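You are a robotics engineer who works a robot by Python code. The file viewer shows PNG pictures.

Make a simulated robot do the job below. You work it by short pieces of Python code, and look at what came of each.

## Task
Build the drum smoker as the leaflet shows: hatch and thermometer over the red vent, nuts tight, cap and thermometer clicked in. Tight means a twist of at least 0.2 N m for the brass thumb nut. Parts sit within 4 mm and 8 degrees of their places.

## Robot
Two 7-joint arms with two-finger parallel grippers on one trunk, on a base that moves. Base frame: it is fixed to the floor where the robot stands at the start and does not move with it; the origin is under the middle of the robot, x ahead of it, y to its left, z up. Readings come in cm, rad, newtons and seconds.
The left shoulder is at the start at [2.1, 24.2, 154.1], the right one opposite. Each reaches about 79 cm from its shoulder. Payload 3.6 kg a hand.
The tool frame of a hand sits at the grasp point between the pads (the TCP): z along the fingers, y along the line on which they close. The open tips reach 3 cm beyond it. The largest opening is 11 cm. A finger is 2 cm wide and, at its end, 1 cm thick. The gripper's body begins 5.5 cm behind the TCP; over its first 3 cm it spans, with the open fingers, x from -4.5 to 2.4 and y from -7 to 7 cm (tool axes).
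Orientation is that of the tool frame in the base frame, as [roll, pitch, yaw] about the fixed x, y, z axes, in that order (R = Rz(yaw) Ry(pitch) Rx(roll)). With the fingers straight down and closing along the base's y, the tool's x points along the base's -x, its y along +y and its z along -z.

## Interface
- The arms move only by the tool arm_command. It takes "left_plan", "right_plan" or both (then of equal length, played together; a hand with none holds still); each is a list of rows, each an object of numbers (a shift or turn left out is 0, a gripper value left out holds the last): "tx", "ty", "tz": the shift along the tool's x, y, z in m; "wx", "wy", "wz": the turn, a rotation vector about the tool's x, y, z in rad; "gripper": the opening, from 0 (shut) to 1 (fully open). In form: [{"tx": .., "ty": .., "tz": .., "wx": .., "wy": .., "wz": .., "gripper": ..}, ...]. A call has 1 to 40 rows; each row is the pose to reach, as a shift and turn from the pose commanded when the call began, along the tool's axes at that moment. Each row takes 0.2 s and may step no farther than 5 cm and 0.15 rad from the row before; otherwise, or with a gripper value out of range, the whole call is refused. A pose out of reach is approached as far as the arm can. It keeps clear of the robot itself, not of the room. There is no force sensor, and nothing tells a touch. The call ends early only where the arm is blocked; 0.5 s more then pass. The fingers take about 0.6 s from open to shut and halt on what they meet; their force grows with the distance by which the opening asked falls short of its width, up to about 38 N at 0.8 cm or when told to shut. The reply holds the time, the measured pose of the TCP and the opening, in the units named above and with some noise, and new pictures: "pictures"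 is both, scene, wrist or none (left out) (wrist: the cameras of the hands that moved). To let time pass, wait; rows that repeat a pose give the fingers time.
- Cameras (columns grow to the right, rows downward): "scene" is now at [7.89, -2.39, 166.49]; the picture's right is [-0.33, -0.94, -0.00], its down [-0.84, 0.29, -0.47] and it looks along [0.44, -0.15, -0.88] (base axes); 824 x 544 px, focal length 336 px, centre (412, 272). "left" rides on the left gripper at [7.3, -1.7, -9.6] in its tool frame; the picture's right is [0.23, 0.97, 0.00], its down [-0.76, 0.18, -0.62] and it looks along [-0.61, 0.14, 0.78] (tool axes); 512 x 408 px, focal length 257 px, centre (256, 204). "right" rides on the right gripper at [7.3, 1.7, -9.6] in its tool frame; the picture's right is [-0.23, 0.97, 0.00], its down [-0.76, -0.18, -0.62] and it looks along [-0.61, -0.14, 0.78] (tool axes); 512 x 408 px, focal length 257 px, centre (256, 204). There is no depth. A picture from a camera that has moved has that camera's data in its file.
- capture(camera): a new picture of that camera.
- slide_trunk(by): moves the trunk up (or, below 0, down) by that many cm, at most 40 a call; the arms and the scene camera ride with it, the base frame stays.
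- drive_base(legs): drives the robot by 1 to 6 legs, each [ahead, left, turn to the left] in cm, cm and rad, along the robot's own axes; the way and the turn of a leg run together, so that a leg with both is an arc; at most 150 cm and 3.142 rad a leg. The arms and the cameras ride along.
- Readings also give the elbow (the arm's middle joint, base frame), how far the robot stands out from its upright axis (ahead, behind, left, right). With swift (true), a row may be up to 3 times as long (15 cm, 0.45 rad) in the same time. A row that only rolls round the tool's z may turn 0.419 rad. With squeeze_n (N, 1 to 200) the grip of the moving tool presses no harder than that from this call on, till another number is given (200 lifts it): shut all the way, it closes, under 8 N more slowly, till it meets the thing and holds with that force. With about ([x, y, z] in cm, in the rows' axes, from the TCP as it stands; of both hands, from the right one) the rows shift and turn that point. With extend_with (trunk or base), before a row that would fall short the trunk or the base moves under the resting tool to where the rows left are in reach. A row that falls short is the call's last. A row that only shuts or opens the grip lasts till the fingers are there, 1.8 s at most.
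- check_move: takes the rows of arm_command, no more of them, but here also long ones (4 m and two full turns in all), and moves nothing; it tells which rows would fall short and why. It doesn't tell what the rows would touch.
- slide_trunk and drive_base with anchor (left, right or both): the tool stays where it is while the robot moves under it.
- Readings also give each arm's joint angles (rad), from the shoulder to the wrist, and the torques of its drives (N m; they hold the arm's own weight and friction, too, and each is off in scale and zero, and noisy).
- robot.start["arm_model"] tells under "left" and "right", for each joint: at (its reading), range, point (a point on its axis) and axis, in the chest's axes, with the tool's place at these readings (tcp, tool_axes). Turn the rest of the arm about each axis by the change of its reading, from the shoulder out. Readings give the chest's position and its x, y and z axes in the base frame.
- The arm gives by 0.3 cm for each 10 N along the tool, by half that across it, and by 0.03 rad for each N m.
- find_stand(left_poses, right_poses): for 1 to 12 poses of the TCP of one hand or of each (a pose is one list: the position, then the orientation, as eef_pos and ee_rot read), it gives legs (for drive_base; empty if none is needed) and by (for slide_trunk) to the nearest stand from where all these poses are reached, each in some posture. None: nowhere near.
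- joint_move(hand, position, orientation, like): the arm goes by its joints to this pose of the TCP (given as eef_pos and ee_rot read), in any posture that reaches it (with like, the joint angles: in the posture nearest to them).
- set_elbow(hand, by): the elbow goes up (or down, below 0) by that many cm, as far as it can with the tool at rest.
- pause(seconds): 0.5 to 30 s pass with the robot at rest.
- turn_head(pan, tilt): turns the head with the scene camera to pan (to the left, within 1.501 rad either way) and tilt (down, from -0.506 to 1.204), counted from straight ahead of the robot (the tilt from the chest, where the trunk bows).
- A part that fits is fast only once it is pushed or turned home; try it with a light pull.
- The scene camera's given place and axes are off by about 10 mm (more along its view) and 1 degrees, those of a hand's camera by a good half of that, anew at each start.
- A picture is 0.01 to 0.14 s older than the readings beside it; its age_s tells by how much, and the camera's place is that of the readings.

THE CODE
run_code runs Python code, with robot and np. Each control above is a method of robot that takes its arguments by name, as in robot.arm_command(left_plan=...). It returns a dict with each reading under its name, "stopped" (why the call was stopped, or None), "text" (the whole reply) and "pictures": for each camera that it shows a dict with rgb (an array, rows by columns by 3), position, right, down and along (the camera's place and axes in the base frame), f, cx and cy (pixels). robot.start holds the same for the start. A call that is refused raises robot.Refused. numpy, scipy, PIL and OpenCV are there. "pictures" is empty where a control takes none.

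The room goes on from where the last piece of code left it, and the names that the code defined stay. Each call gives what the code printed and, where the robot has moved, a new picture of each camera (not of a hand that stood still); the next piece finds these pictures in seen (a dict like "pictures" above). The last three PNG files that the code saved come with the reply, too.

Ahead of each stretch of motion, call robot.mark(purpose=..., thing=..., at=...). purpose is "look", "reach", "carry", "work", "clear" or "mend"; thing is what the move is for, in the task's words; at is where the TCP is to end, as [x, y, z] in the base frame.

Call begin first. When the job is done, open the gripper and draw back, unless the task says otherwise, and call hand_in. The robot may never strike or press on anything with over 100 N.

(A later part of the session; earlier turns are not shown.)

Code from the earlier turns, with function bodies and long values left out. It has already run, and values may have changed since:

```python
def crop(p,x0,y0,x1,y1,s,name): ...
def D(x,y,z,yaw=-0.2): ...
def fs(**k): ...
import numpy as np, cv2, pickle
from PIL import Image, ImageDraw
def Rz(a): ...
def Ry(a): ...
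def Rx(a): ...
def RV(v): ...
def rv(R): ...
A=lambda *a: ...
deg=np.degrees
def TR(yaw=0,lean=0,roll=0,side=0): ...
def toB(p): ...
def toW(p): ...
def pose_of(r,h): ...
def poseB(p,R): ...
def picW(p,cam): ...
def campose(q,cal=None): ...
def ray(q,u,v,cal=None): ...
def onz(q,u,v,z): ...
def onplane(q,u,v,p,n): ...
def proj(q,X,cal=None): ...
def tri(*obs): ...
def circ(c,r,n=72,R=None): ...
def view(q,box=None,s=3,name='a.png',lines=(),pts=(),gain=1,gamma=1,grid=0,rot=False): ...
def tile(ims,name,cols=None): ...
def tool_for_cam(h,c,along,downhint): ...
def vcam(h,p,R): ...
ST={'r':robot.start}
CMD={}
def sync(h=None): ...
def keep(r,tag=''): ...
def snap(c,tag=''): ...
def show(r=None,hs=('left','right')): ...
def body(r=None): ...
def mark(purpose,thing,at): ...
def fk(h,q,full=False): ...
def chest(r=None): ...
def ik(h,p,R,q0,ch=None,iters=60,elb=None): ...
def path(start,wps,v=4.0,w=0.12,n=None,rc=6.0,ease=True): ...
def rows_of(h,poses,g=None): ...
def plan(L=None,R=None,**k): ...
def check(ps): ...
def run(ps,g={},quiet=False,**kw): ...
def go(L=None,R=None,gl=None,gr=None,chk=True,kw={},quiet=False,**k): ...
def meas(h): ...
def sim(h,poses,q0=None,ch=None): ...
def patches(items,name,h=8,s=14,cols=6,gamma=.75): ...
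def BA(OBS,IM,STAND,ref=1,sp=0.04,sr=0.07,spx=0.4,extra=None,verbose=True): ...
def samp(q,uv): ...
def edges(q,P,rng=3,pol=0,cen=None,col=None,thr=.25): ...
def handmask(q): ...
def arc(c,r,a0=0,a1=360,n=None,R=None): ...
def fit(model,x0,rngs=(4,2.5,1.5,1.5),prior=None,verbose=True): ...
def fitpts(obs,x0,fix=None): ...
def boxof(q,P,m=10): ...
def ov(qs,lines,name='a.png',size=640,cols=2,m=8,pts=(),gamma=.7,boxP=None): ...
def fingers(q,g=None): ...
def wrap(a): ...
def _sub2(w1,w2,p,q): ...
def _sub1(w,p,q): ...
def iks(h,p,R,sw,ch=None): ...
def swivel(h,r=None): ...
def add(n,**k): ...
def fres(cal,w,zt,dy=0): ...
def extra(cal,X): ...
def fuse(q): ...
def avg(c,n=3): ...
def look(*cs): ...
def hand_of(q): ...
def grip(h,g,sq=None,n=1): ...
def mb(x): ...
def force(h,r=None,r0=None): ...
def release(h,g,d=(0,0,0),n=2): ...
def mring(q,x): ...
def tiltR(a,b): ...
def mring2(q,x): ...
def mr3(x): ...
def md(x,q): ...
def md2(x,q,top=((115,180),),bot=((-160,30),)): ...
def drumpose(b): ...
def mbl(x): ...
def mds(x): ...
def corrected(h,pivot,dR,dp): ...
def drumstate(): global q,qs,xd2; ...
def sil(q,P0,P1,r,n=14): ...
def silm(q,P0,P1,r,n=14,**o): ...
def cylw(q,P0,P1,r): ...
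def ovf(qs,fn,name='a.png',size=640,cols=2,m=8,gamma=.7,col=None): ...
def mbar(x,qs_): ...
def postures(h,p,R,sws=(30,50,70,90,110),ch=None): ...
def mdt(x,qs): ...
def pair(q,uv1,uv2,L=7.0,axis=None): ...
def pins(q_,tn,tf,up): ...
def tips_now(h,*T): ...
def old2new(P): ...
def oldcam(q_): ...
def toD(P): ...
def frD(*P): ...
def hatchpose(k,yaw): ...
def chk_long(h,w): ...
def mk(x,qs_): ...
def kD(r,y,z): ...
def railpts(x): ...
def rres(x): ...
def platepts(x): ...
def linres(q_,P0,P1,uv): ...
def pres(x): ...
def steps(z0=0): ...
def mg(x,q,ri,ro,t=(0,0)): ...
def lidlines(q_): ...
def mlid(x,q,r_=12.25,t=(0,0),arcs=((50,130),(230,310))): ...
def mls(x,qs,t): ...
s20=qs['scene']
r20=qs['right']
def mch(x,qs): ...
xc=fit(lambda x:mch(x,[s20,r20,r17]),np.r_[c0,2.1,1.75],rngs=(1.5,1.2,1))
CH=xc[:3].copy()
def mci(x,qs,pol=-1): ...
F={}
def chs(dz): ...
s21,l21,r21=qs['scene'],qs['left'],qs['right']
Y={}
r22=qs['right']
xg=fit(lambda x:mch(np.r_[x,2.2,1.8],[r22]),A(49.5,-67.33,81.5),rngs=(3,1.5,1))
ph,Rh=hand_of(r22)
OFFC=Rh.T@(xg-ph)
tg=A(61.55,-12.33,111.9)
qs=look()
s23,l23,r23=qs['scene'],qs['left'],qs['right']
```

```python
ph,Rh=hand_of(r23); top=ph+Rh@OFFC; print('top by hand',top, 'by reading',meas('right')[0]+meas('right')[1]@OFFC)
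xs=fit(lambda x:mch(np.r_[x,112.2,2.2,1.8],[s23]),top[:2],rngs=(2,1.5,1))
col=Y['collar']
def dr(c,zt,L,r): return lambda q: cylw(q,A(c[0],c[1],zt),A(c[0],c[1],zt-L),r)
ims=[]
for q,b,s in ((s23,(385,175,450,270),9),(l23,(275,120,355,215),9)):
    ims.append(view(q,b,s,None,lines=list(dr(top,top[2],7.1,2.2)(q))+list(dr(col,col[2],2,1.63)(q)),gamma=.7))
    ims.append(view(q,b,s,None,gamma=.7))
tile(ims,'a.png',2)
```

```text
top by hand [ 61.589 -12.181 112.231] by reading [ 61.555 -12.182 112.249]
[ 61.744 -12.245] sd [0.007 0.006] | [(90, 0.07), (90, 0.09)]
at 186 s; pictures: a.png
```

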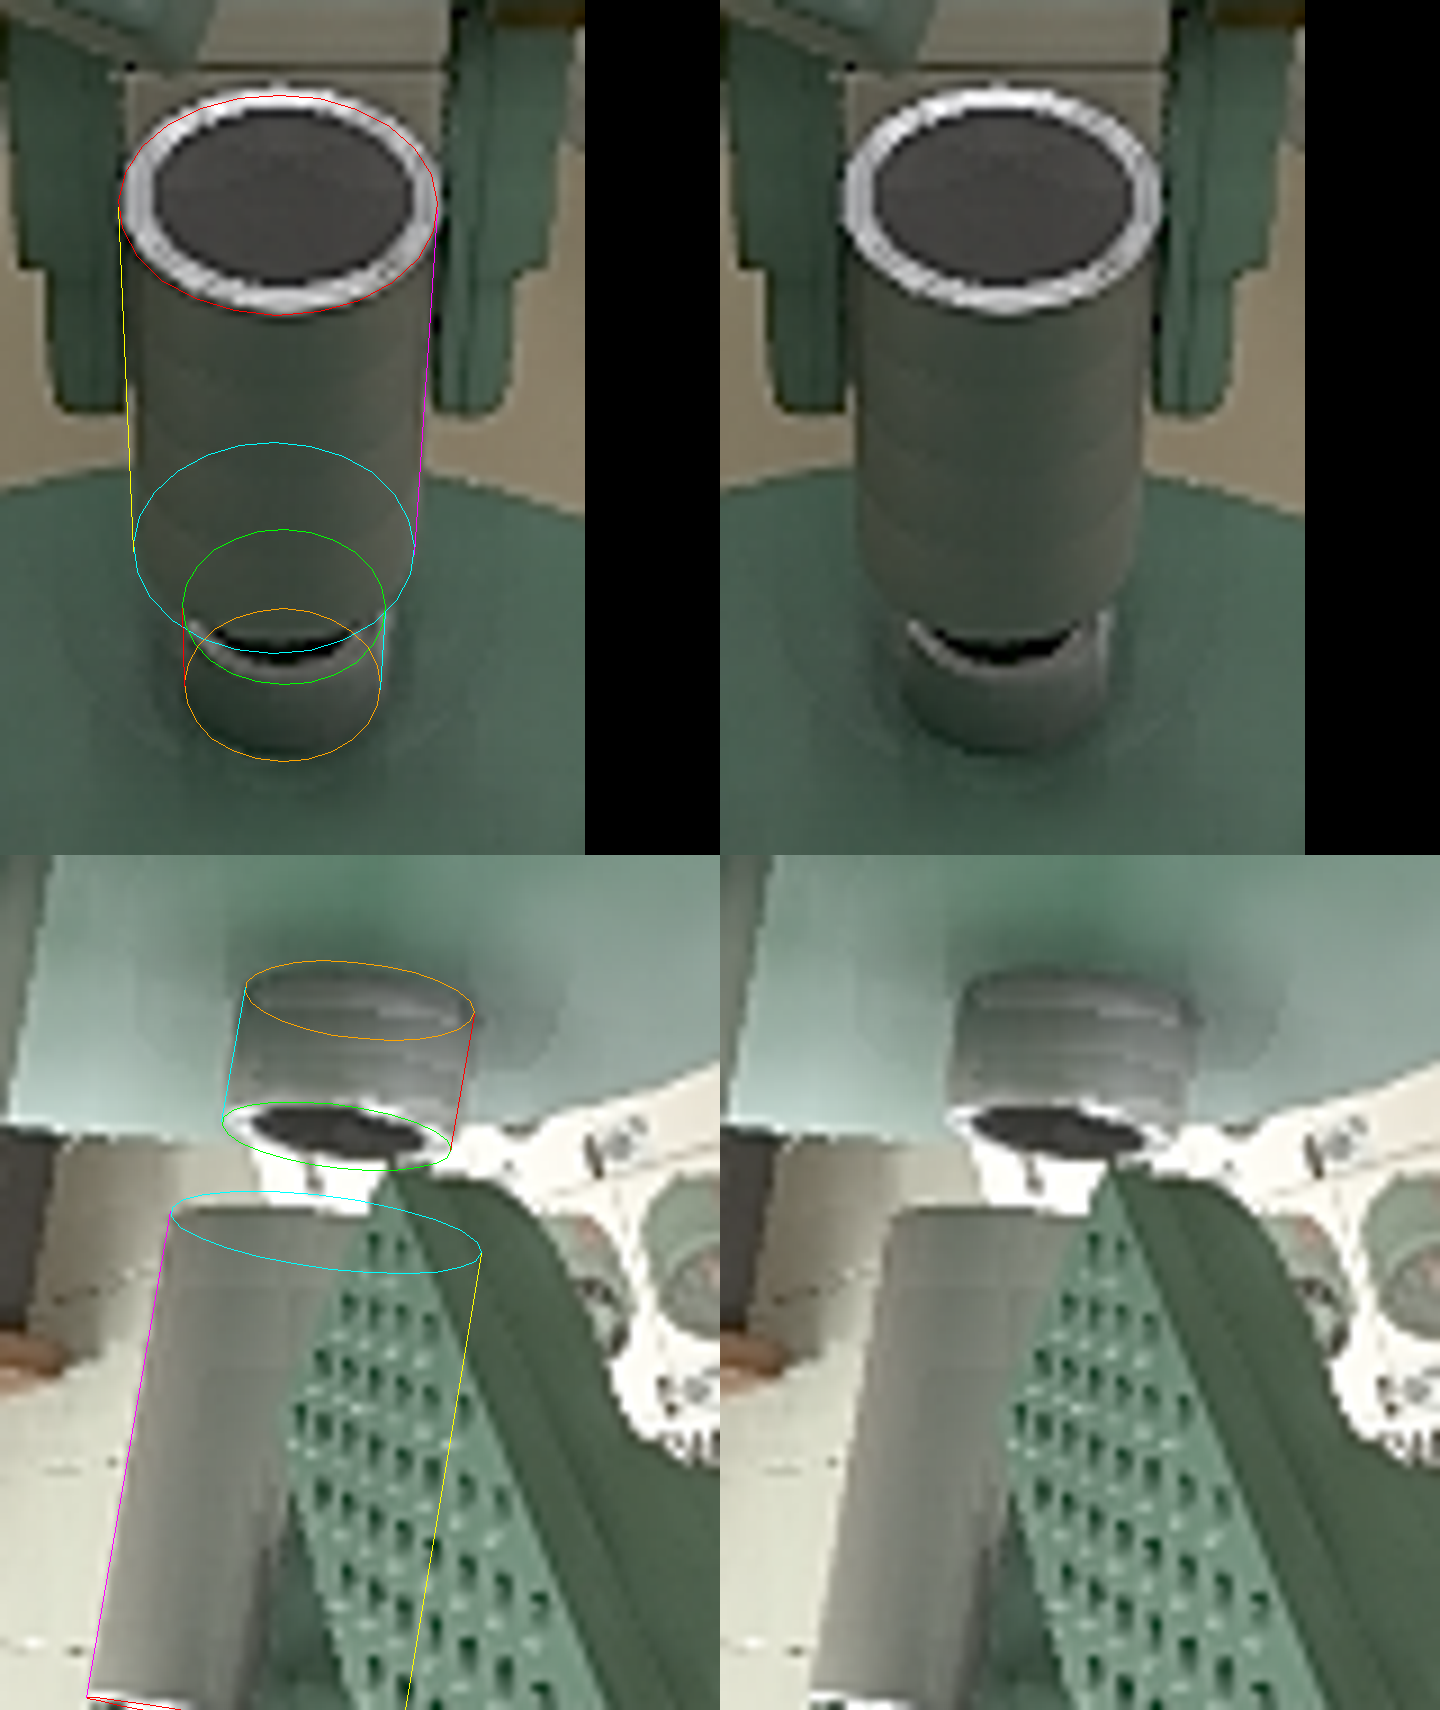

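```python
r_ref=ST['r']; p,R=CMD['right']
run({'right':[(p+A(.02,-.11,-.8),R),(p+A(.02,-.11,-1.6),R),(p+A(.02,-.11,-2.2),R)]},{},quiet=True)
show(hs=('right',)); f=force('right',r0=r_ref); print(f)
e=meas('right')[0]-CMD['right'][0]
if f[0][2]<5 and e[2]<.12:
    r_ref=ST['r']; p,R=CMD['right']
    run({'right':[(p+A(0,0,-.7),R),(p+A(0,0,-1.35),R)]},{},quiet=True)
    show(hs=('right',)); print(force('right',r0=r_ref))
qs=look('left'); view(qs['left'],(275,110,355,205),9,'a.png',gamma=.8);
```

```text
t 186.8 stopped None
right [ 61.72 -12.35 109.57] z [-0.001  0.002 -1.   ] y [0.003 1.    0.002] gap 4.4 err [ 0.15  0.09 -0.13] [ 0.09  0.06 -0.15]
   q [1.611, 0.227, -1.531, 1.566, 2.176, -1.953, 1.981] tau [15.3, 0.48, 7.89, 0.77, 0.01, 0.03, 0.02] elbow [ 52. -40. 128.]
(array([ 1.8,  1.6, -0.4]), array([-0.32,  0.34,  0.03]))
t 187.5 stopped None
right [ 61.67 -12.49 108.33] z [-0.001  0.002 -1.   ] y [0.004 1.    0.002] gap 4.4 err [ 0.1  -0.05 -0.02] [ 0.09  0.06 -0.21]
   q [1.585, 0.229, -1.538, 1.566, 2.143, -1.936, 1.97] tau [15.06, -0.49, 7.99, 0.7, -0.01, 0.05, -0.01] elbow [ 52. -40. 127.]
(array([-0.8, -2.2,  0.3]), array([ 0.33, -0.11, -0.03]))
at 188 s; pictures: scene, right, a.png
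```

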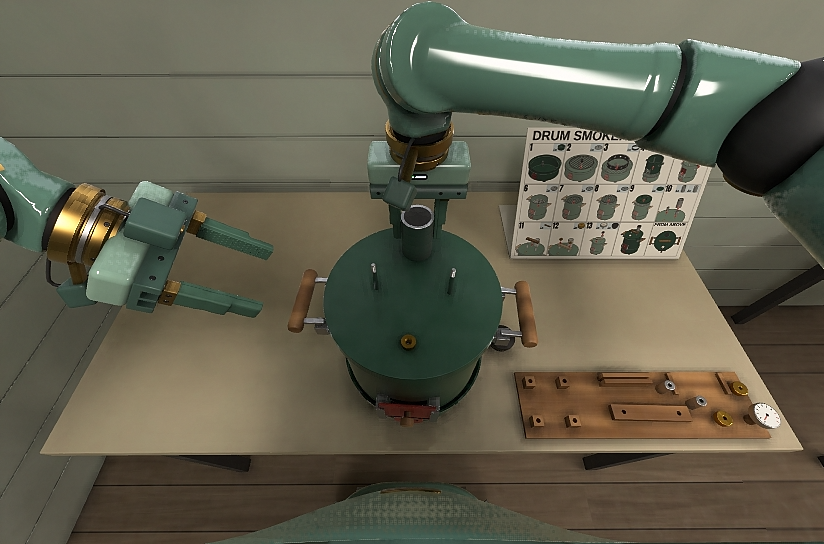

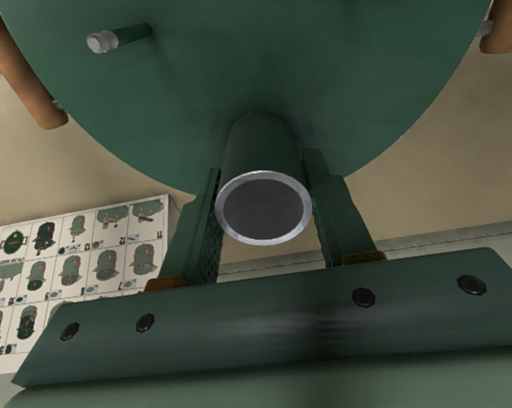

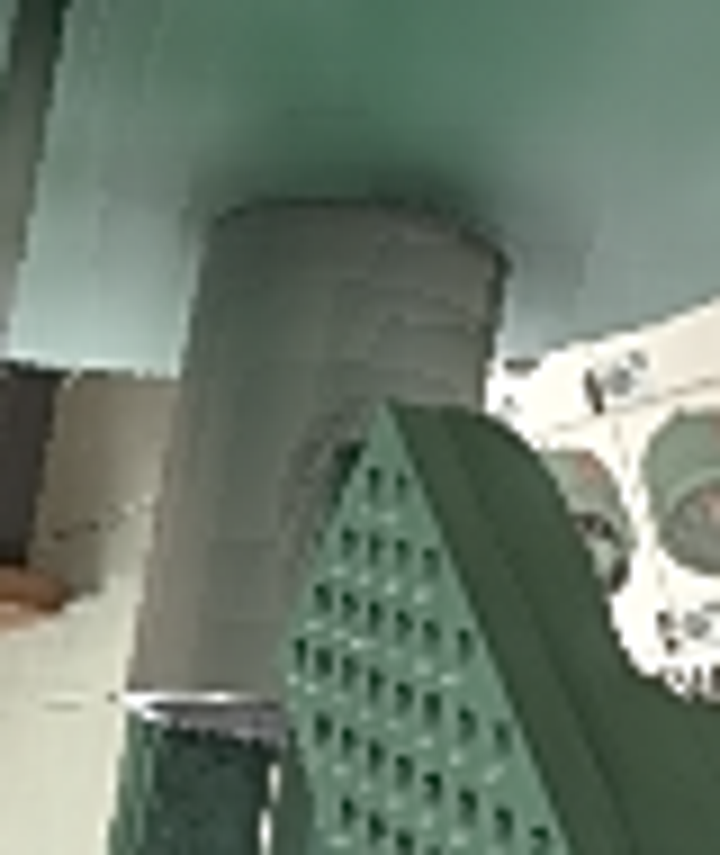

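```python
r_ref=ST['r']; p,R=CMD['right']
run({'right':[(p+A(-.05,.04,-.28),R)]},{},quiet=True)
show(hs=('right',)); print(force('right',r0=r_ref))
for n in ['spA','spB']:
    F[n]=fit(lambda x:mci(x,[r20,r21,r22,s21]),F[n],rngs=(2,1.2,1))
    for q in (r21,r22): fit(lambda x:mci(np.r_[x,77.55,.9],[q]),F[n][:2],rngs=(2,1.2,1))
    fit(lambda x:mci(np.r_[x[:2],77.55,x[2]],[r22],pol=1),np.r_[F[n][:2],.4],rngs=(2,1.2,1))
view(r22,(20,0,440,200),3.4,'a.png',gamma=.8);
```

```text
t 188.0 stopped None
right [ 61.67 -12.47 108.32] z [ 0.001  0.002 -1.   ] y [0.003 1.    0.002] gap 4.4 err [ 0.15 -0.07  0.25] [ 0.09 -0.06 -0.15]
   q [1.585, 0.229, -1.538, 1.566, 2.14, -1.936, 1.97] tau [11.36, -0.87, 4.98, 0.81, 0.38, 0.18, -0.03] elbow [ 52. -40. 127.]
(array([ 1. , -0.4,  8.8]), array([ 0.07, -0.19, -0.02]))
[ 45.9   -64.148  77.49    0.896] sd [0.005 0.003 0.014 0.002] | [(90, 0.81), (90, 0.22), (90, 0.25), (90, 0.31)]
[ 45.917 -64.158] sd [0.004 0.004] | [(90, 0.19)]
[ 45.873 -64.158] sd [0.004 0.003] | [(90, 0.24)]
[ 45.882 -64.151   0.351] sd [0.003 0.003 0.002] | [(90, 0.06)]
[ 48.716 -59.633  77.607   0.919] sd [0.006 0.005 0.011 0.002] | [(90, 0.82), (90, 0.31), (90, 0.21), (90, 0.26)]
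[ 48.76  -59.639] sd [0.005 0.006] | [(90, 0.16)]
[ 48.738 -59.601] sd [0.007 0.009] | [(90, 0.46)]
[ 48.743 -59.6     0.327] sd [0.004 0.004 0.003] | [(90, 0.16)]
at 188 s; pictures: scene, a.png
```

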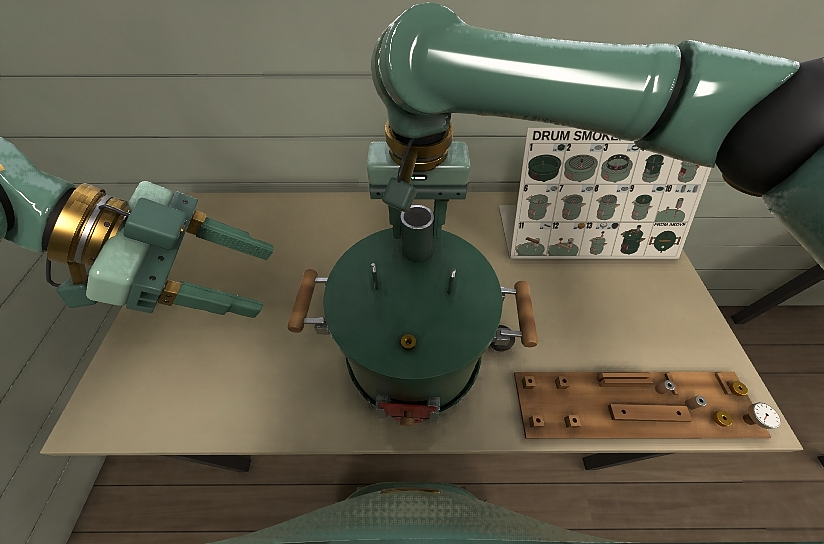

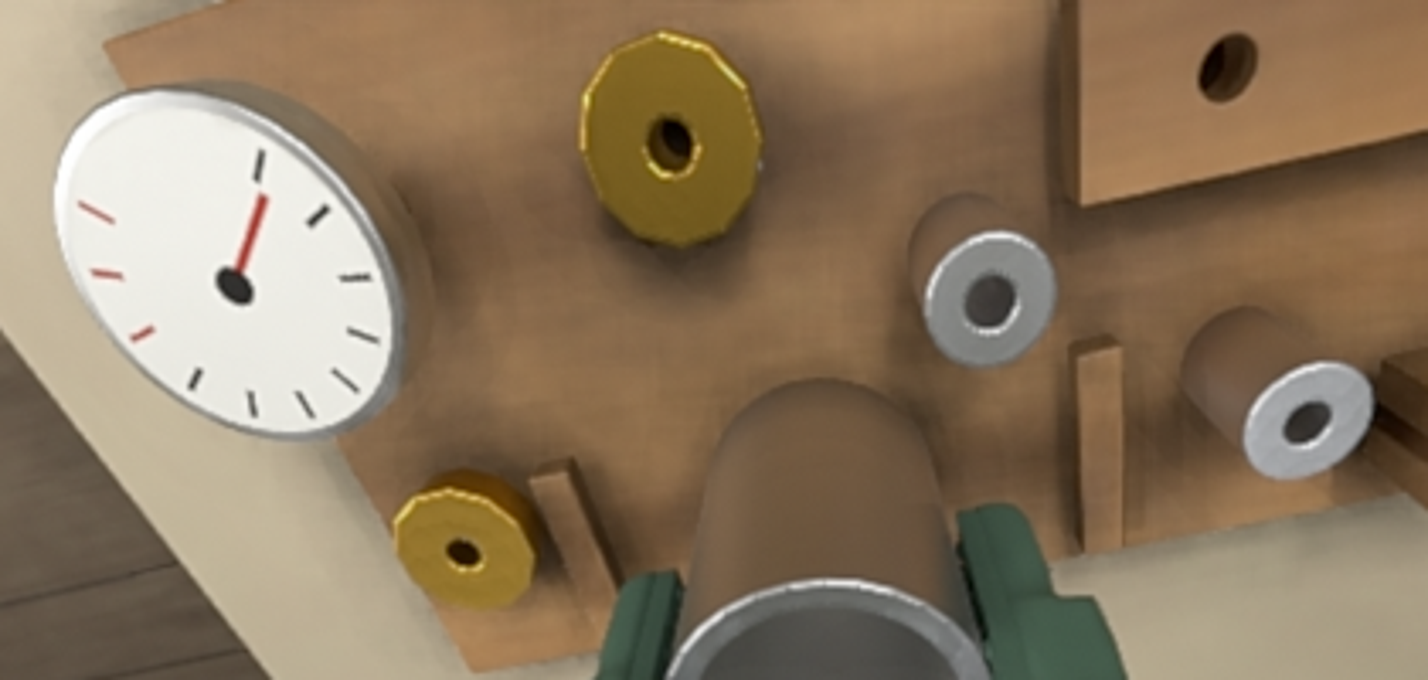

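```python
def S_(u,v): return (s20,590+u/6,345+v/6)
def R_(u,v): return (r20,u/2.5,v/2.5)
print('holder front',tri(S_(374,226),R_(774,269)))
print('holder back',tri(S_(354,170),R_(781,311)))
print('strip front',tri(S_(522,292),R_(656,254)))
print('strip back',tri(S_(460,170),R_(672,335)))
print('strip2 front',tri(S_(840,293),R_(452,302)))
for n,a,b in [('barFL',(150,447),(986,50)),('barBL',(126,356),(983,128)),('barFR',(613,457),(625,131)),('barBR',(580,367),(636,203)),('hL',(204,401),(931,99)),('hR',(534,409),(677,157))]:
    P,e=tri(S_(*a),R_(*b)); Y[n]=P; print(n,P.round(2),e)
```

```text
holder front (array([ 49.272, -57.096,  76.809]), [array([0.1, 1.2]), array([0.2, 2.1])])
holder back (array([ 51.038, -57.015,  77.08 ]), [array([0. , 0.8]), array([0. , 1.4])])
strip front (array([ 47.784, -62.024,  75.32 ]), [array([0.1, 0.4]), array([0.1, 0.7])])
strip back (array([ 51.865, -62.106,  74.904]), [array([0. , 0.2]), array([0. , 0.3])])
strip2 front (array([ 47.632, -71.768,  75.654]), [array([0.1, 0.4]), array([0.2, 0.6])])
barFL [ 43.21 -48.43  75.69] [array([0.1, 0.2]), array([0. , 0.5])]
barBL [ 45.76 -48.43  76.01] [array([0. , 0.2]), array([0. , 0.5])]
barFR [ 42.76 -62.17  75.82] [array([0.3, 0.8]), array([0.4, 1.4])]
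barBR [ 45.38 -62.37  75.86] [array([0.1, 0.5]), array([0.2, 0.8])]
hL [ 44.39 -50.42  75.89] [array([0.2, 0.7]), array([0.1, 1.4])]
hR [ 44.11 -60.34  75.92] [array([0.3, 0.7]), array([0.3, 1.3])]
at 188 s; pictures: none, as the robot has not moved
```

```python
p,R=CMD['right']
mark('clear','chimney',p+A(0,0,6))
release('right',6/11,(.1,-.03,.25),n=1)
p,R=CMD['right']
SPB=A(48.75,-59.62,77.55); SPA=A(45.89,-64.155,77.55)
mark('reach','spacer',SPB+A(0,0,1.25))
w=[(p+A(0,0,7),R),(A(59,-28,115),TR(8,0)),(A(52,-50,102),TR(22,0)),(SPB+A(0,0,10),TR(30,0)),(SPB+A(0,0,4.3),TR(30,0))]
ps=plan(R=w,rc=3); n=len(ps['right']); print(n,[tuple(x[0].round(1)) for x in ps['right'][:6]])
g=[6/11]*3+list(np.linspace(6/11,3.0/11,max(n-7,2)))+[3.0/11]*4
go(R=w,gr=g[:n],rc=3)
qs=look('right','scene'); r24=qs['right']; s24=qs['scene']
x=fit(lambda x:mci(np.r_[x,77.55,.9],[r24]),SPB[:2],rngs=(3,1.5,1)); print(x-hand_of(r24)[0][:2])
```

```text
20 [(np.float64(61.6), np.float64(-12.4), np.float64(110.5)), (np.float64(61.6), np.float64(-12.8), np.float64(114.0)), (np.float64(61.1), np.float64(-15.4), np.float64(115.3)), (np.float64(60.5), np.float64(-19.2), np.float64(115.2)), (np.float64(59.8), np.float64(-23.1), np.float64(115.1)), (np.float64(59.1), np.float64(-26.9), np.float64(114.9))]
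t 193.3 stopped None
right [ 48.82 -59.55  81.78] z [ 0.     0.002 -1.   ] y [-0.496  0.869  0.002] gap 2.99 err [ 0.07  0.07 -0.07] [ 0.11 -0.   -0.29]
   q [0.805, 1.321, -1.506, 1.609, 1.546, -0.977, 0.133] tau [7.07, 9.66, 5.69, 1.19, -0.02, -0.08, 0.01] elbow [ 28. -65. 121.]
[ 48.743 -59.495] sd [0.005 0.005] | [(90, 0.27)]
[-0.097  0.129]
at 193 s; pictures: scene, right
```

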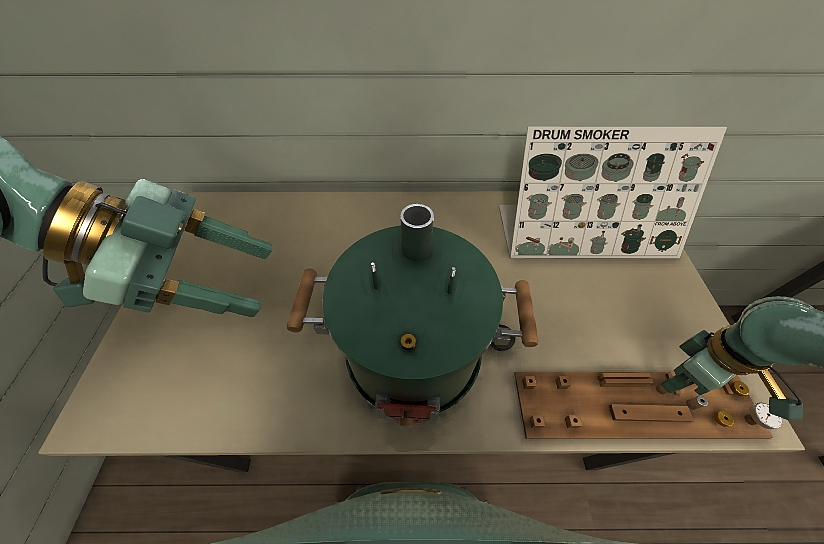

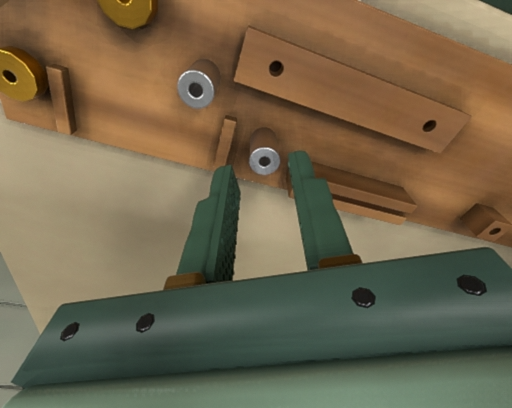

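```python
p,R=CMD['right']
pg=A(p[0]-.08,p[1]+.11,78.85)
run({'right':[((p+pg)/2+A(-.04,.05,0),R),(pg,R)]},{},quiet=True)
grip('right',0,sq=20)
r25=look('right')['right']
def insp(q):
    ph,Rh=hand_of(q); x=fit(lambda x:[(q,arc(np.r_[x[:2],x[2]],.9),dict(cen=np.r_[x[:2],x[2]],pol=-1))],ph+Rh@A(0,0,1.3),rngs=(3,1.5,1)); return Rh.T@(x-ph)
OFFS=insp(r25); print('spacer top in tool',OFFS)
view(r25,(215,125,315,225),8,'a.png',gamma=.8)
if 1.6<ST['r']['right_finger_gap']<1.95:
    mark('carry','spacer',A(Y['sL'][0],Y['sL'][1],106.1))
    tg=A(Y['sL'][0],Y['sL'][1],112.5)
    go(R=[(pg+A(0,0,9),R),(A(52,-45,106),TR(22,0)),(A(53.5,-26,116),TR(10,0)),(tg+A(0,0,3.5),TR(0,0)),(tg,TR(0,0))],rc=4)
    qs=look(); s26,l26,r26=qs['scene'],qs['left'],qs['right']
```

```text
right gap 1.7 t 195.0 err [ 0.11 -0.02  0.01]
[ 48.574 -59.646  77.858] sd [0.04  0.028 0.063] | [(28, 0.12)]
spacer top in tool [0.228 0.018 0.932]
t 199.8 stopped None
right [ 55.03  -6.88 112.47] z [-0.005 -0.001 -1.   ] y [-0.002  1.    -0.001] gap 1.69 err [ 0.15 -0.07 -0.03] [-0.03  0.29  0.14]
   q [1.721, 0.096, -1.546, 1.674, 2.285, -1.944, 2.213] tau [13.34, 0.98, 7.82, -0.03, 0.05, -0.08, -0.04] elbow [ 52. -36. 130.]
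at 200 s; pictures: scene, right, a.png
```

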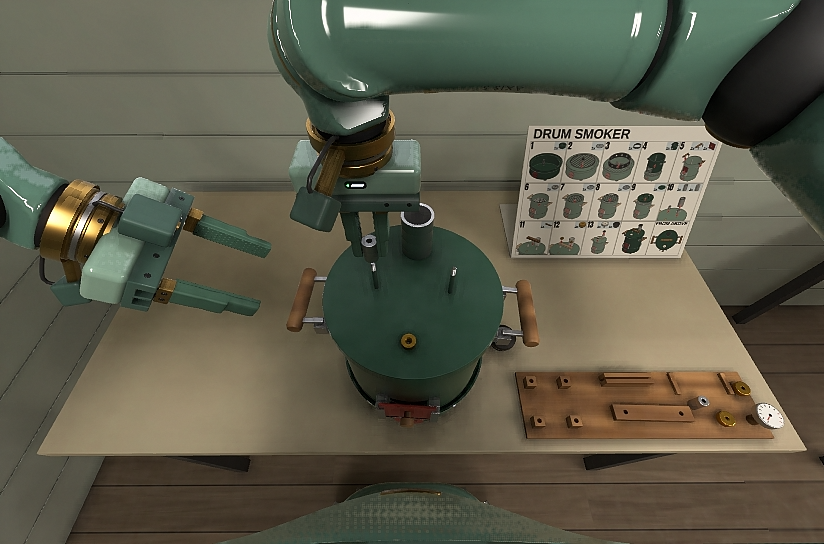

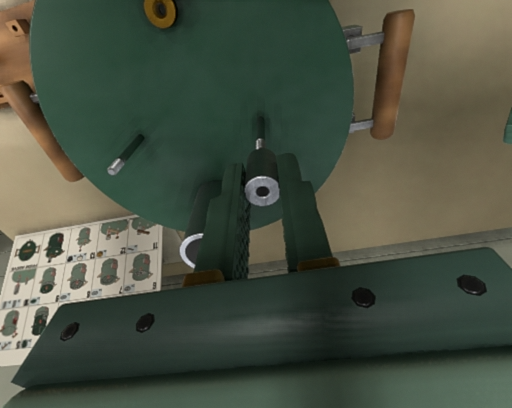

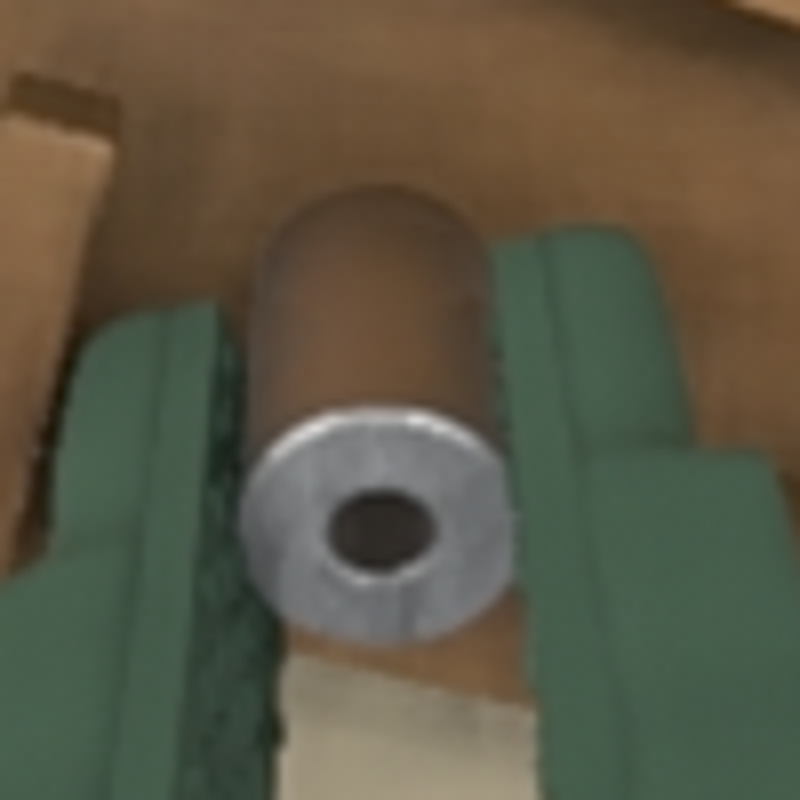

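```python
def zoom(qs,P,m=(26,30,45),s=None,lines=None,name='a.png',size=640,gamma=.75,raw=True):
    ims=[]
    for q,mm in zip(qs,m):
        u,v=proj(q,P).ravel(); b=(int(u)-mm,int(v)-mm,int(u)+mm,int(v)+mm); sc=size/(2*mm)
        ims.append(view(q,b,sc,None,lines=lines(q) if lines else (),gamma=gamma,grid=10))
    if raw and lines:
        for q,mm in zip(qs,m):
            u,v=proj(q,P).ravel(); b=(int(u)-mm,int(v)-mm,int(u)+mm,int(v)+mm); sc=size/(2*mm)
            ims.append(view(q,b,sc,None,gamma=gamma))
    tile(ims,name,len(qs))
ph,Rh=hand_of(r26); top=ph+Rh@A(.05,0,1.3)
sL=Y['sL']
zoom([s26,l26,r26],A(sL[0],sL[1],107.6),m=(28,40,45),lines=lambda q:list(cylw(q,top,top+Rh@A(0,0,3.05),.9))+list(cylw(q,sL,sL-A(0,0,5.5),.3)),size=560)
print(top)
```

```text
[ 55.002  -6.855 111.122]
at 200 s; pictures: a.png
```

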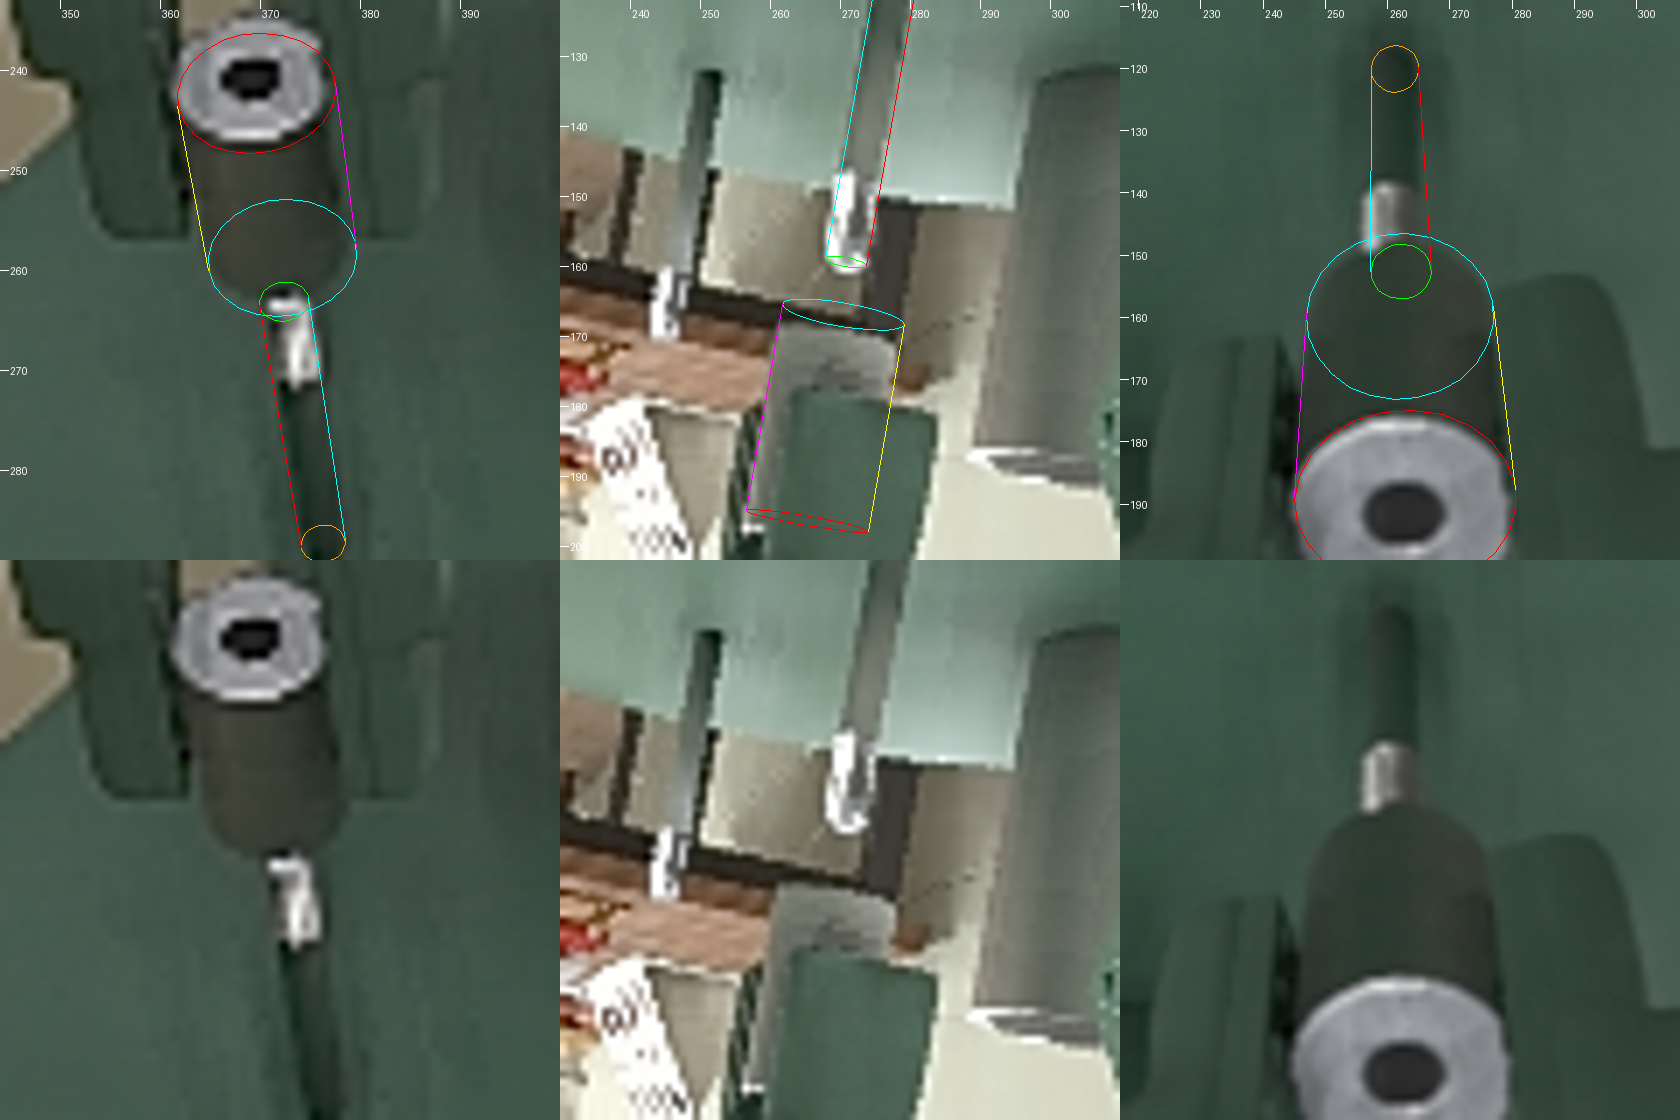

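```python
from scipy.ndimage import map_coordinates, gaussian_filter1d
def latdir(q,c):
    o,_=campose(q); d=A(c[0]-o[0],c[1]-o[1],0); d/=np.linalg.norm(d); return np.cross(d,A(0,0,1.))  # to the right as seen from camera
def rect(q,c,z0,z1,w=1.6,res=50):
    t=latdir(q,c); ss=np.arange(-w*res,w*res+1)/res; zs=z1-np.arange(int((z1-z0)*res)+1)/res
    P=A(c[0],c[1],0)+ss[None,:,None]*t+zs[:,None,None]*A(0,0,1.)
    uv=proj(q,P.reshape(-1,3)).reshape(len(zs),len(ss),2)
    im=np.stack([map_coordinates(np.asarray(q['rgb'],float)[...,k],[uv[...,1]-.5,uv[...,0]-.5],order=3,mode='nearest') for k in range(3)],-1)
    return np.clip(im,0,255),ss,zs,t
def band(q,c,z0,z1,r,tol=.22,s0=0):
    im,ss,zs,t=rect(q,c,z0,z1,w=r+tol+abs(s0)+.3,res=100); pr=np.sqrt(im).mean(0); g=np.linalg.norm(gaussian_filter1d(pr,3,axis=0,order=1),axis=1)
    e=[]
    for sg in(-1,1):
        m=np.abs(ss-s0-sg*r)<=tol; k=np.argmax(g*m); mm=(np.abs(ss-ss[k])<.09)&(g>.6*g[k]); e.append((ss[mm]*g[mm]).sum()/g[mm].sum())
    return round((e[0]+e[1])/2,3),round((e[1]-e[0])/2,3)
def rview(qs,c,z0,z1,w=1.8,res=110,name='a.png',gamma=.65,rs=(.3,.9)):
    ims=[]
    for q in qs:
        im,ss,zs,t=rect(q,c,z0,z1,w,res); I=Image.fromarray((255*(im/255)**gamma).astype(np.uint8)); d=ImageDraw.Draw(I)
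        for s,col in [(0,'red')]+[(sg*r,'cyan') for r in rs for sg in(-1,1)]:
            X_=(s+w)*res
            for y in range(0,I.height,12): d.line([X_,y,X_,y+3],fill=col)
        for z in np.arange(np.ceil(z0*2)/2,z1,.5): 
            d.line([0,(z1-z)*res,10,(z1-z)*res],fill='yellow')
            if z%1==0: d.text((12,(z1-z)*res-5),'%d'%z,fill='yellow')
        d.text((40,2),f"{q['cam']} right={t[:2].round(2)}",fill='yellow'); ims.append(I)
    tile(ims,name,len(qs))
rview([s26,l26,r26],sL,103,112)
for q in (s26,l26,r26):
    print(q['cam'],latdir(q,sL).round(2),'shank',band(q,sL,103.5,105.3,.3),'thread',band(q,sL,106.1,106.9,.32),'spacer',band(q,sL,108.6,109.3,.9))
```

```text
scene [ 0.19 -0.98  0.  ] shank (np.float64(0.05), np.float64(0.305)) thread (np.float64(0.118), np.float64(0.196)) spacer (np.float64(-0.055), np.float64(0.899))
left [-0.97 -0.26  0.  ] shank (np.float64(0.037), np.float64(0.288)) thread (np.float64(0.023), np.float64(0.343)) spacer (np.float64(-0.05), np.float64(0.935))
right [-0.18 -0.98  0.  ] shank (np.float64(-0.066), np.float64(0.164)) thread (np.float64(0.096), np.float64(0.285)) spacer (np.float64(0.123), np.float64(0.952))
at 200 s; pictures: a.png
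```

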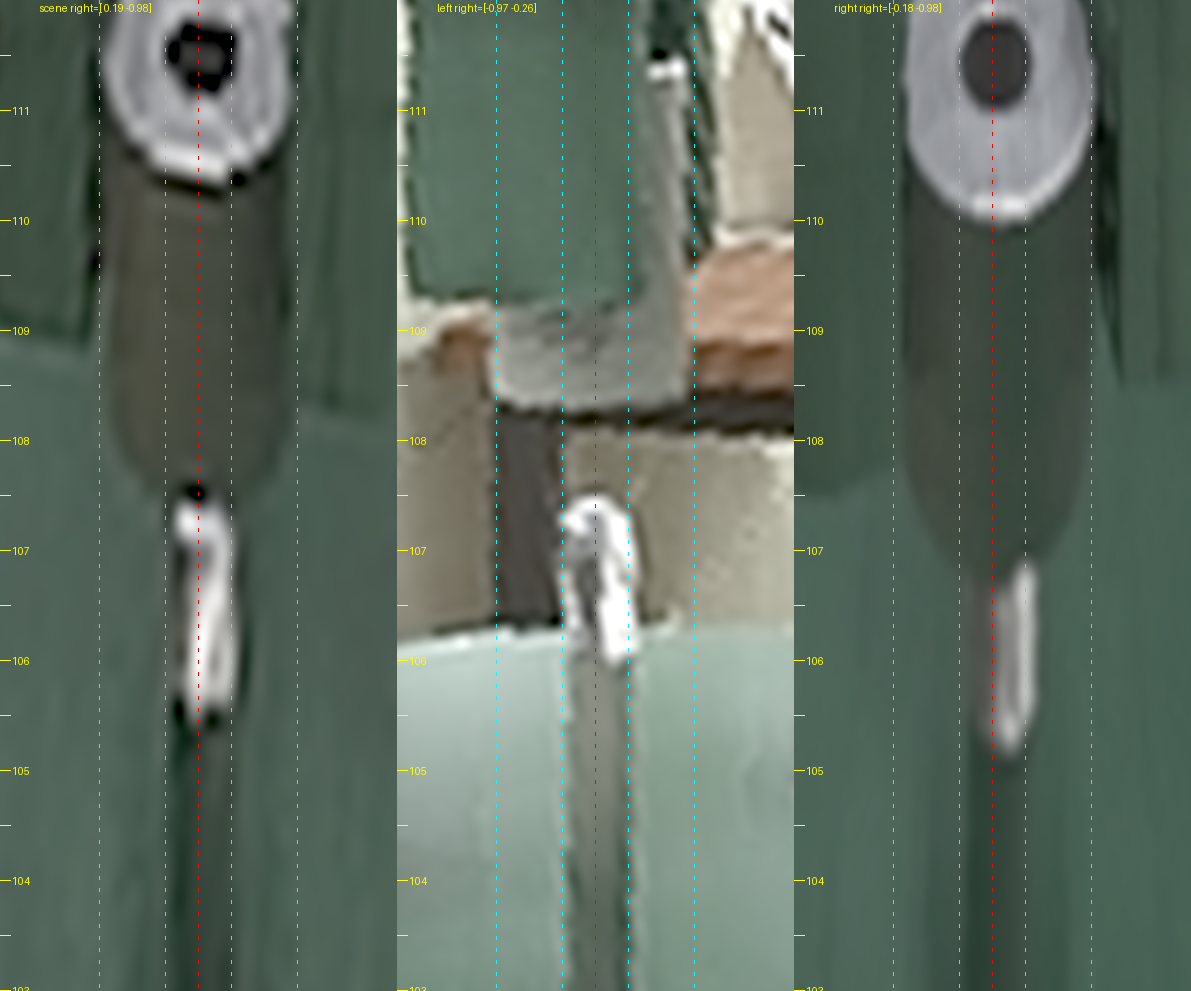

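```python
p,R=CMD['right']
run({'right':[(p+A(-.08,-.04,-.7),R)]},{},quiet=True)
qs=look(); s26,l26,r26=qs['scene'],qs['left'],qs['right']; show(hs=('right',))
rview([s26,l26,r26],sL,103,112)
for q in (s26,l26,r26):
    print(q['cam'],latdir(q,sL).round(2),'shank',band(q,sL,103.5,105.,.3,tol=.15,s0=.05),'spacer',band(q,sL,107.9,108.4,.9,tol=.15))
```

```text
t 200.3 stopped None
right [ 55.02  -6.78 111.7 ] z [-0.003 -0.001 -1.   ] y [-0.002  1.    -0.001] gap 1.69 err [ 0.22  0.07 -0.1 ] [-0.03  0.17  0.14]
   q [1.709, 0.096, -1.553, 1.681, 2.265, -1.934, 2.215] tau [14.2, 0.79, 7.84, 0.19, 0.07, 0.01, -0.01] elbow [ 53. -36. 130.]
scene [ 0.19 -0.98  0.  ] shank (np.float64(0.005), np.float64(0.375)) spacer (np.float64(-0.013), np.float64(0.827))
left [-0.97 -0.26  0.  ] shank (np.float64(0.002), np.float64(0.292)) spacer (np.float64(0.045), np.float64(0.92))
right [-0.19 -0.98  0.  ] shank (np.float64(-0.098), np.float64(0.258)) spacer (np.float64(0.054), np.float64(0.959))
at 200 s; pictures: scene, right, a.png
```

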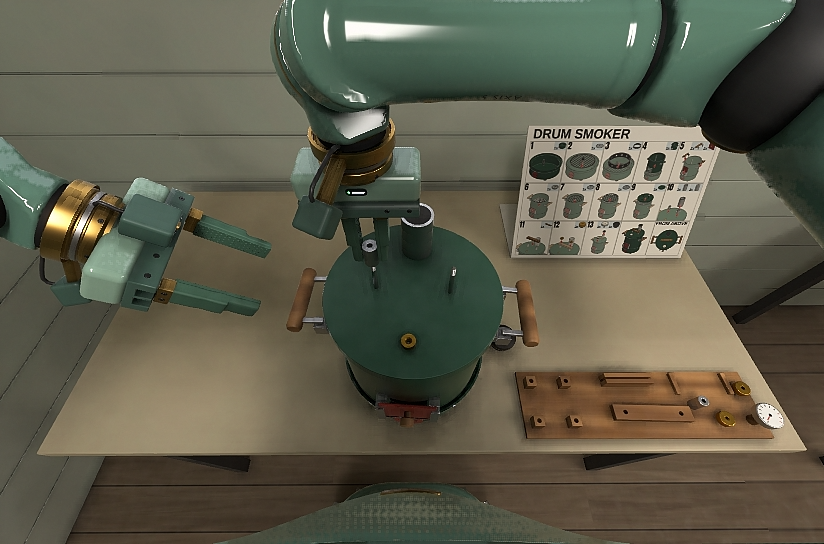

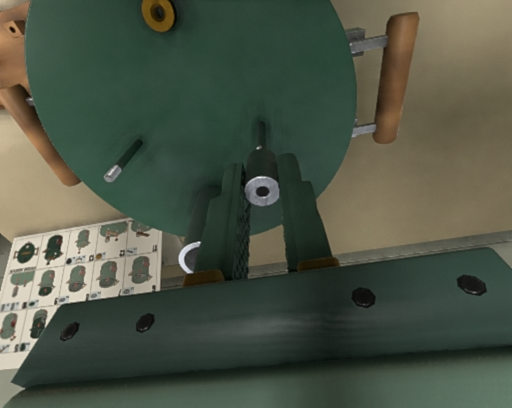

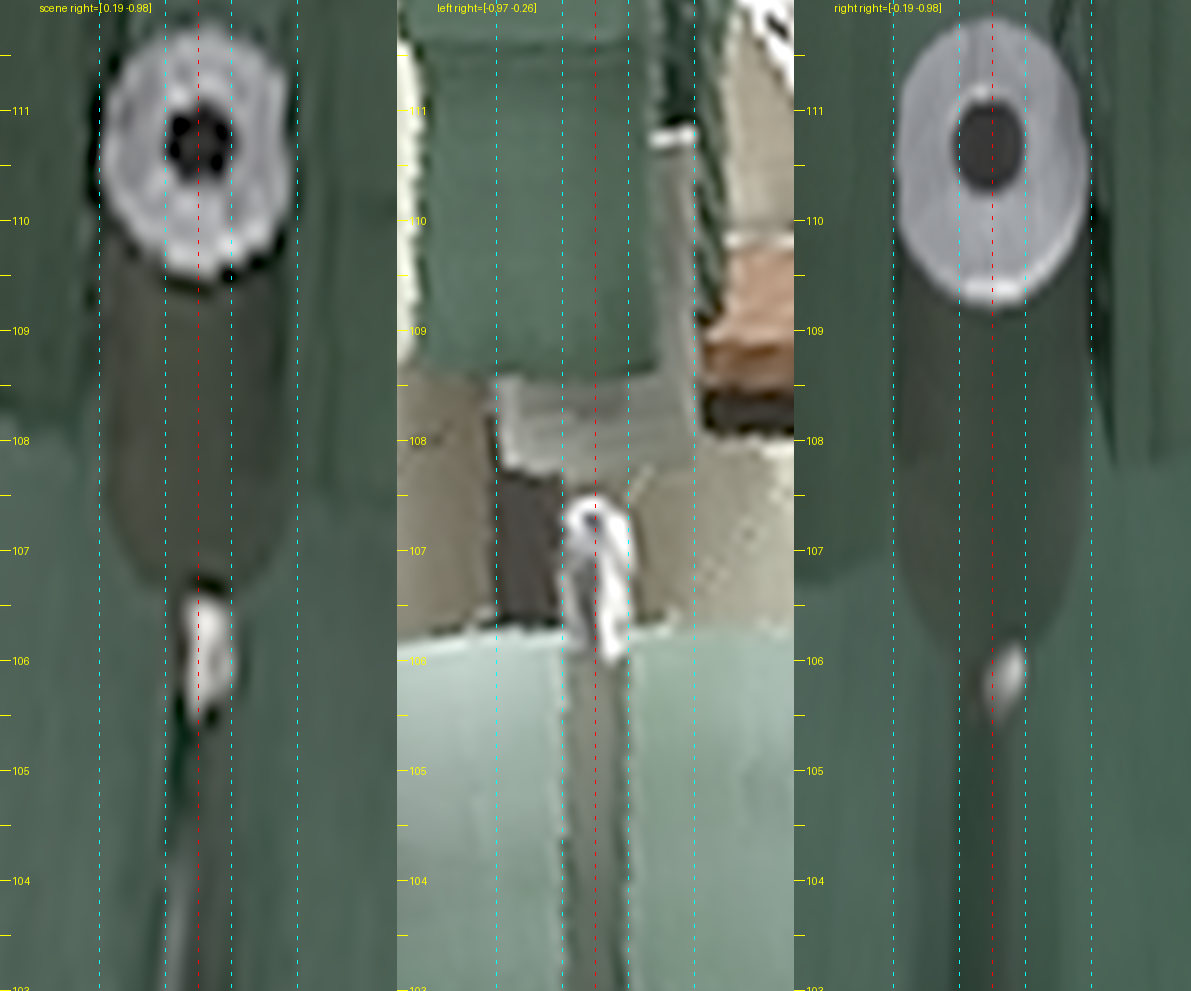

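```python
def down(h,d,dxy=(0,0),step=.8,ref=None):
    r0=ref or ST['r']; p,R=CMD[h]; n=max(1,int(np.ceil(abs(d)/step)))
    run({h:[(p+A(dxy[0],dxy[1],-d*(i+1)/n),R) for i in range(n)]},{},quiet=True)
    f=force(h,r0=r0); e=meas(h)[0]-CMD[h][0]; print('z',CMD[h][0][2].round(2),'err',e.round(2),'F',f[0],'M',f[1],'gap',ST['r'][h+'_finger_gap'],ST['r']['stopped']); return f[0],e
f,e=down('right',.7,(.02,0),step=.4)
if f[2]<4 and e[2]<.1:
    f,e=down('right',4.9,step=1.25)
l27=look('left')['left']; rview([l27],sL,101,109)
```

```text
z 111.1 err [ 0.32  0.01 -0.06] F [-1.1 -1.6  1. ] M [ 0.21 -0.11 -0.03] gap 1.69 None
z 106.2 err [ 0.21  0.07 -0.12] F [ 2.1  2.1 -0.7] M [-0.25  0.54  0.01] gap 1.69 None
at 202 s; pictures: scene, right, a.png
```

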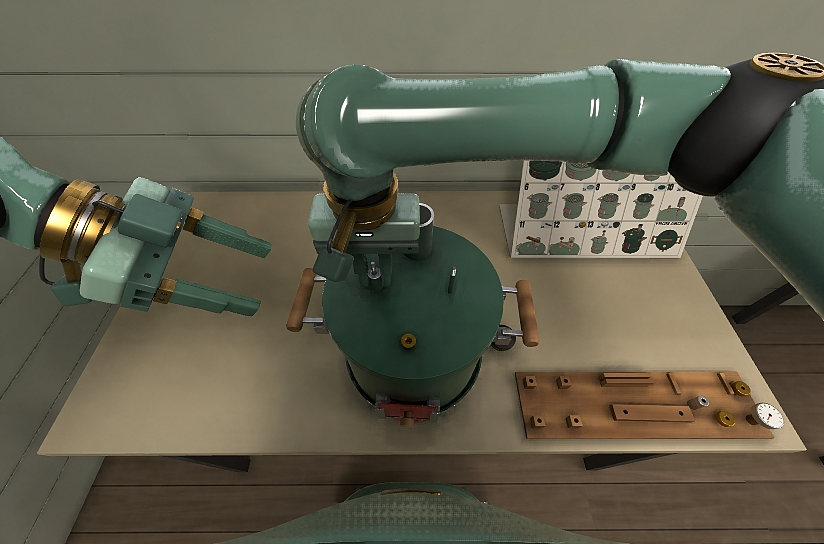

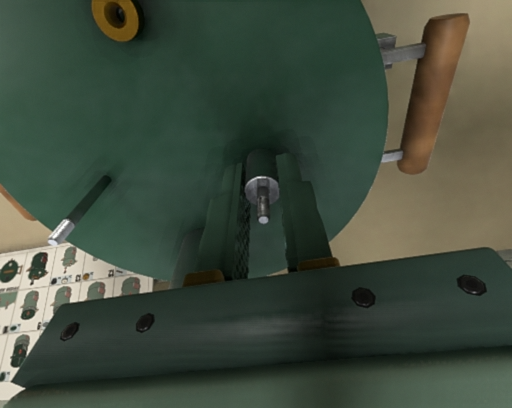

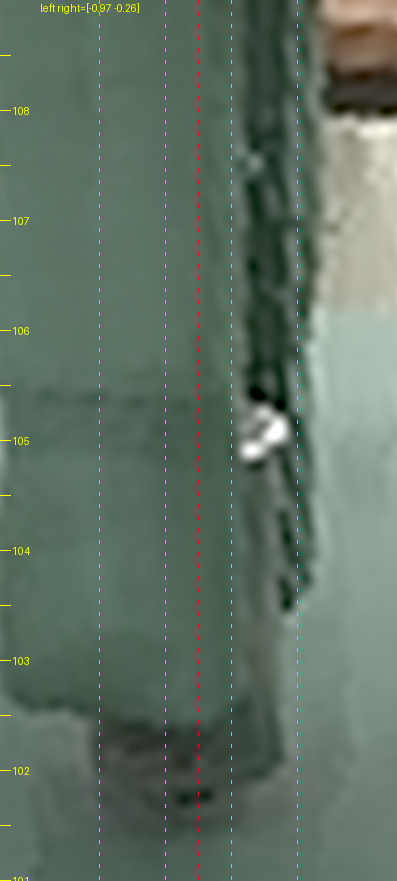

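```python
f,e=down('right',.33)
p,R=CMD['right']
mark('clear','spacer',p+A(0,0,8))
release('right',3.0/11,(.1,0,.15),n=1)
p,R=CMD['right']
mark('reach','spacer',SPA+A(0,0,1.3))
w=[(p+A(0,0,8.5),R),(A(53,-26,114),TR(-5,0)),(A(48,-54,102),TR(-25,0)),(SPA+A(0,0,10),TR(-35,0)),(SPA+A(0,0,4.4),TR(-35,0))]
go(R=w,rc=3)
qs=look('right','scene'); r24=qs['right']; s24=qs['scene']
x=fit(lambda x:mci(np.r_[x,77.55,.9],[r24]),SPA[:2],rngs=(3,1.5,1)); print(x-hand_of(r24)[0][:2])
```

```text
z 105.87 err [0.24 0.1  0.1 ] F [-1.1 -1.7  0.3] M [ 0.36 -0.16  0.03] gap 1.69 None
t 208.5 stopped None
right [ 45.9  -64.35  81.89] z [ 0.001  0.004 -1.   ] y [0.571 0.821 0.004] gap 2.97 err [ 0.01 -0.2  -0.06] [ 0.2  -0.07  0.19]
   q [1.009, 1.41, -1.799, 1.571, 1.648, -0.833, 1.061] tau [5.89, 8.31, 4.94, 0.67, 0.01, -0.04, 0.01] elbow [ 27. -66. 123.]
[ 45.825 -64.222] sd [0.005 0.005] | [(79, 0.17)]
[-0.139  0.055]
at 208 s; pictures: scene, right
```

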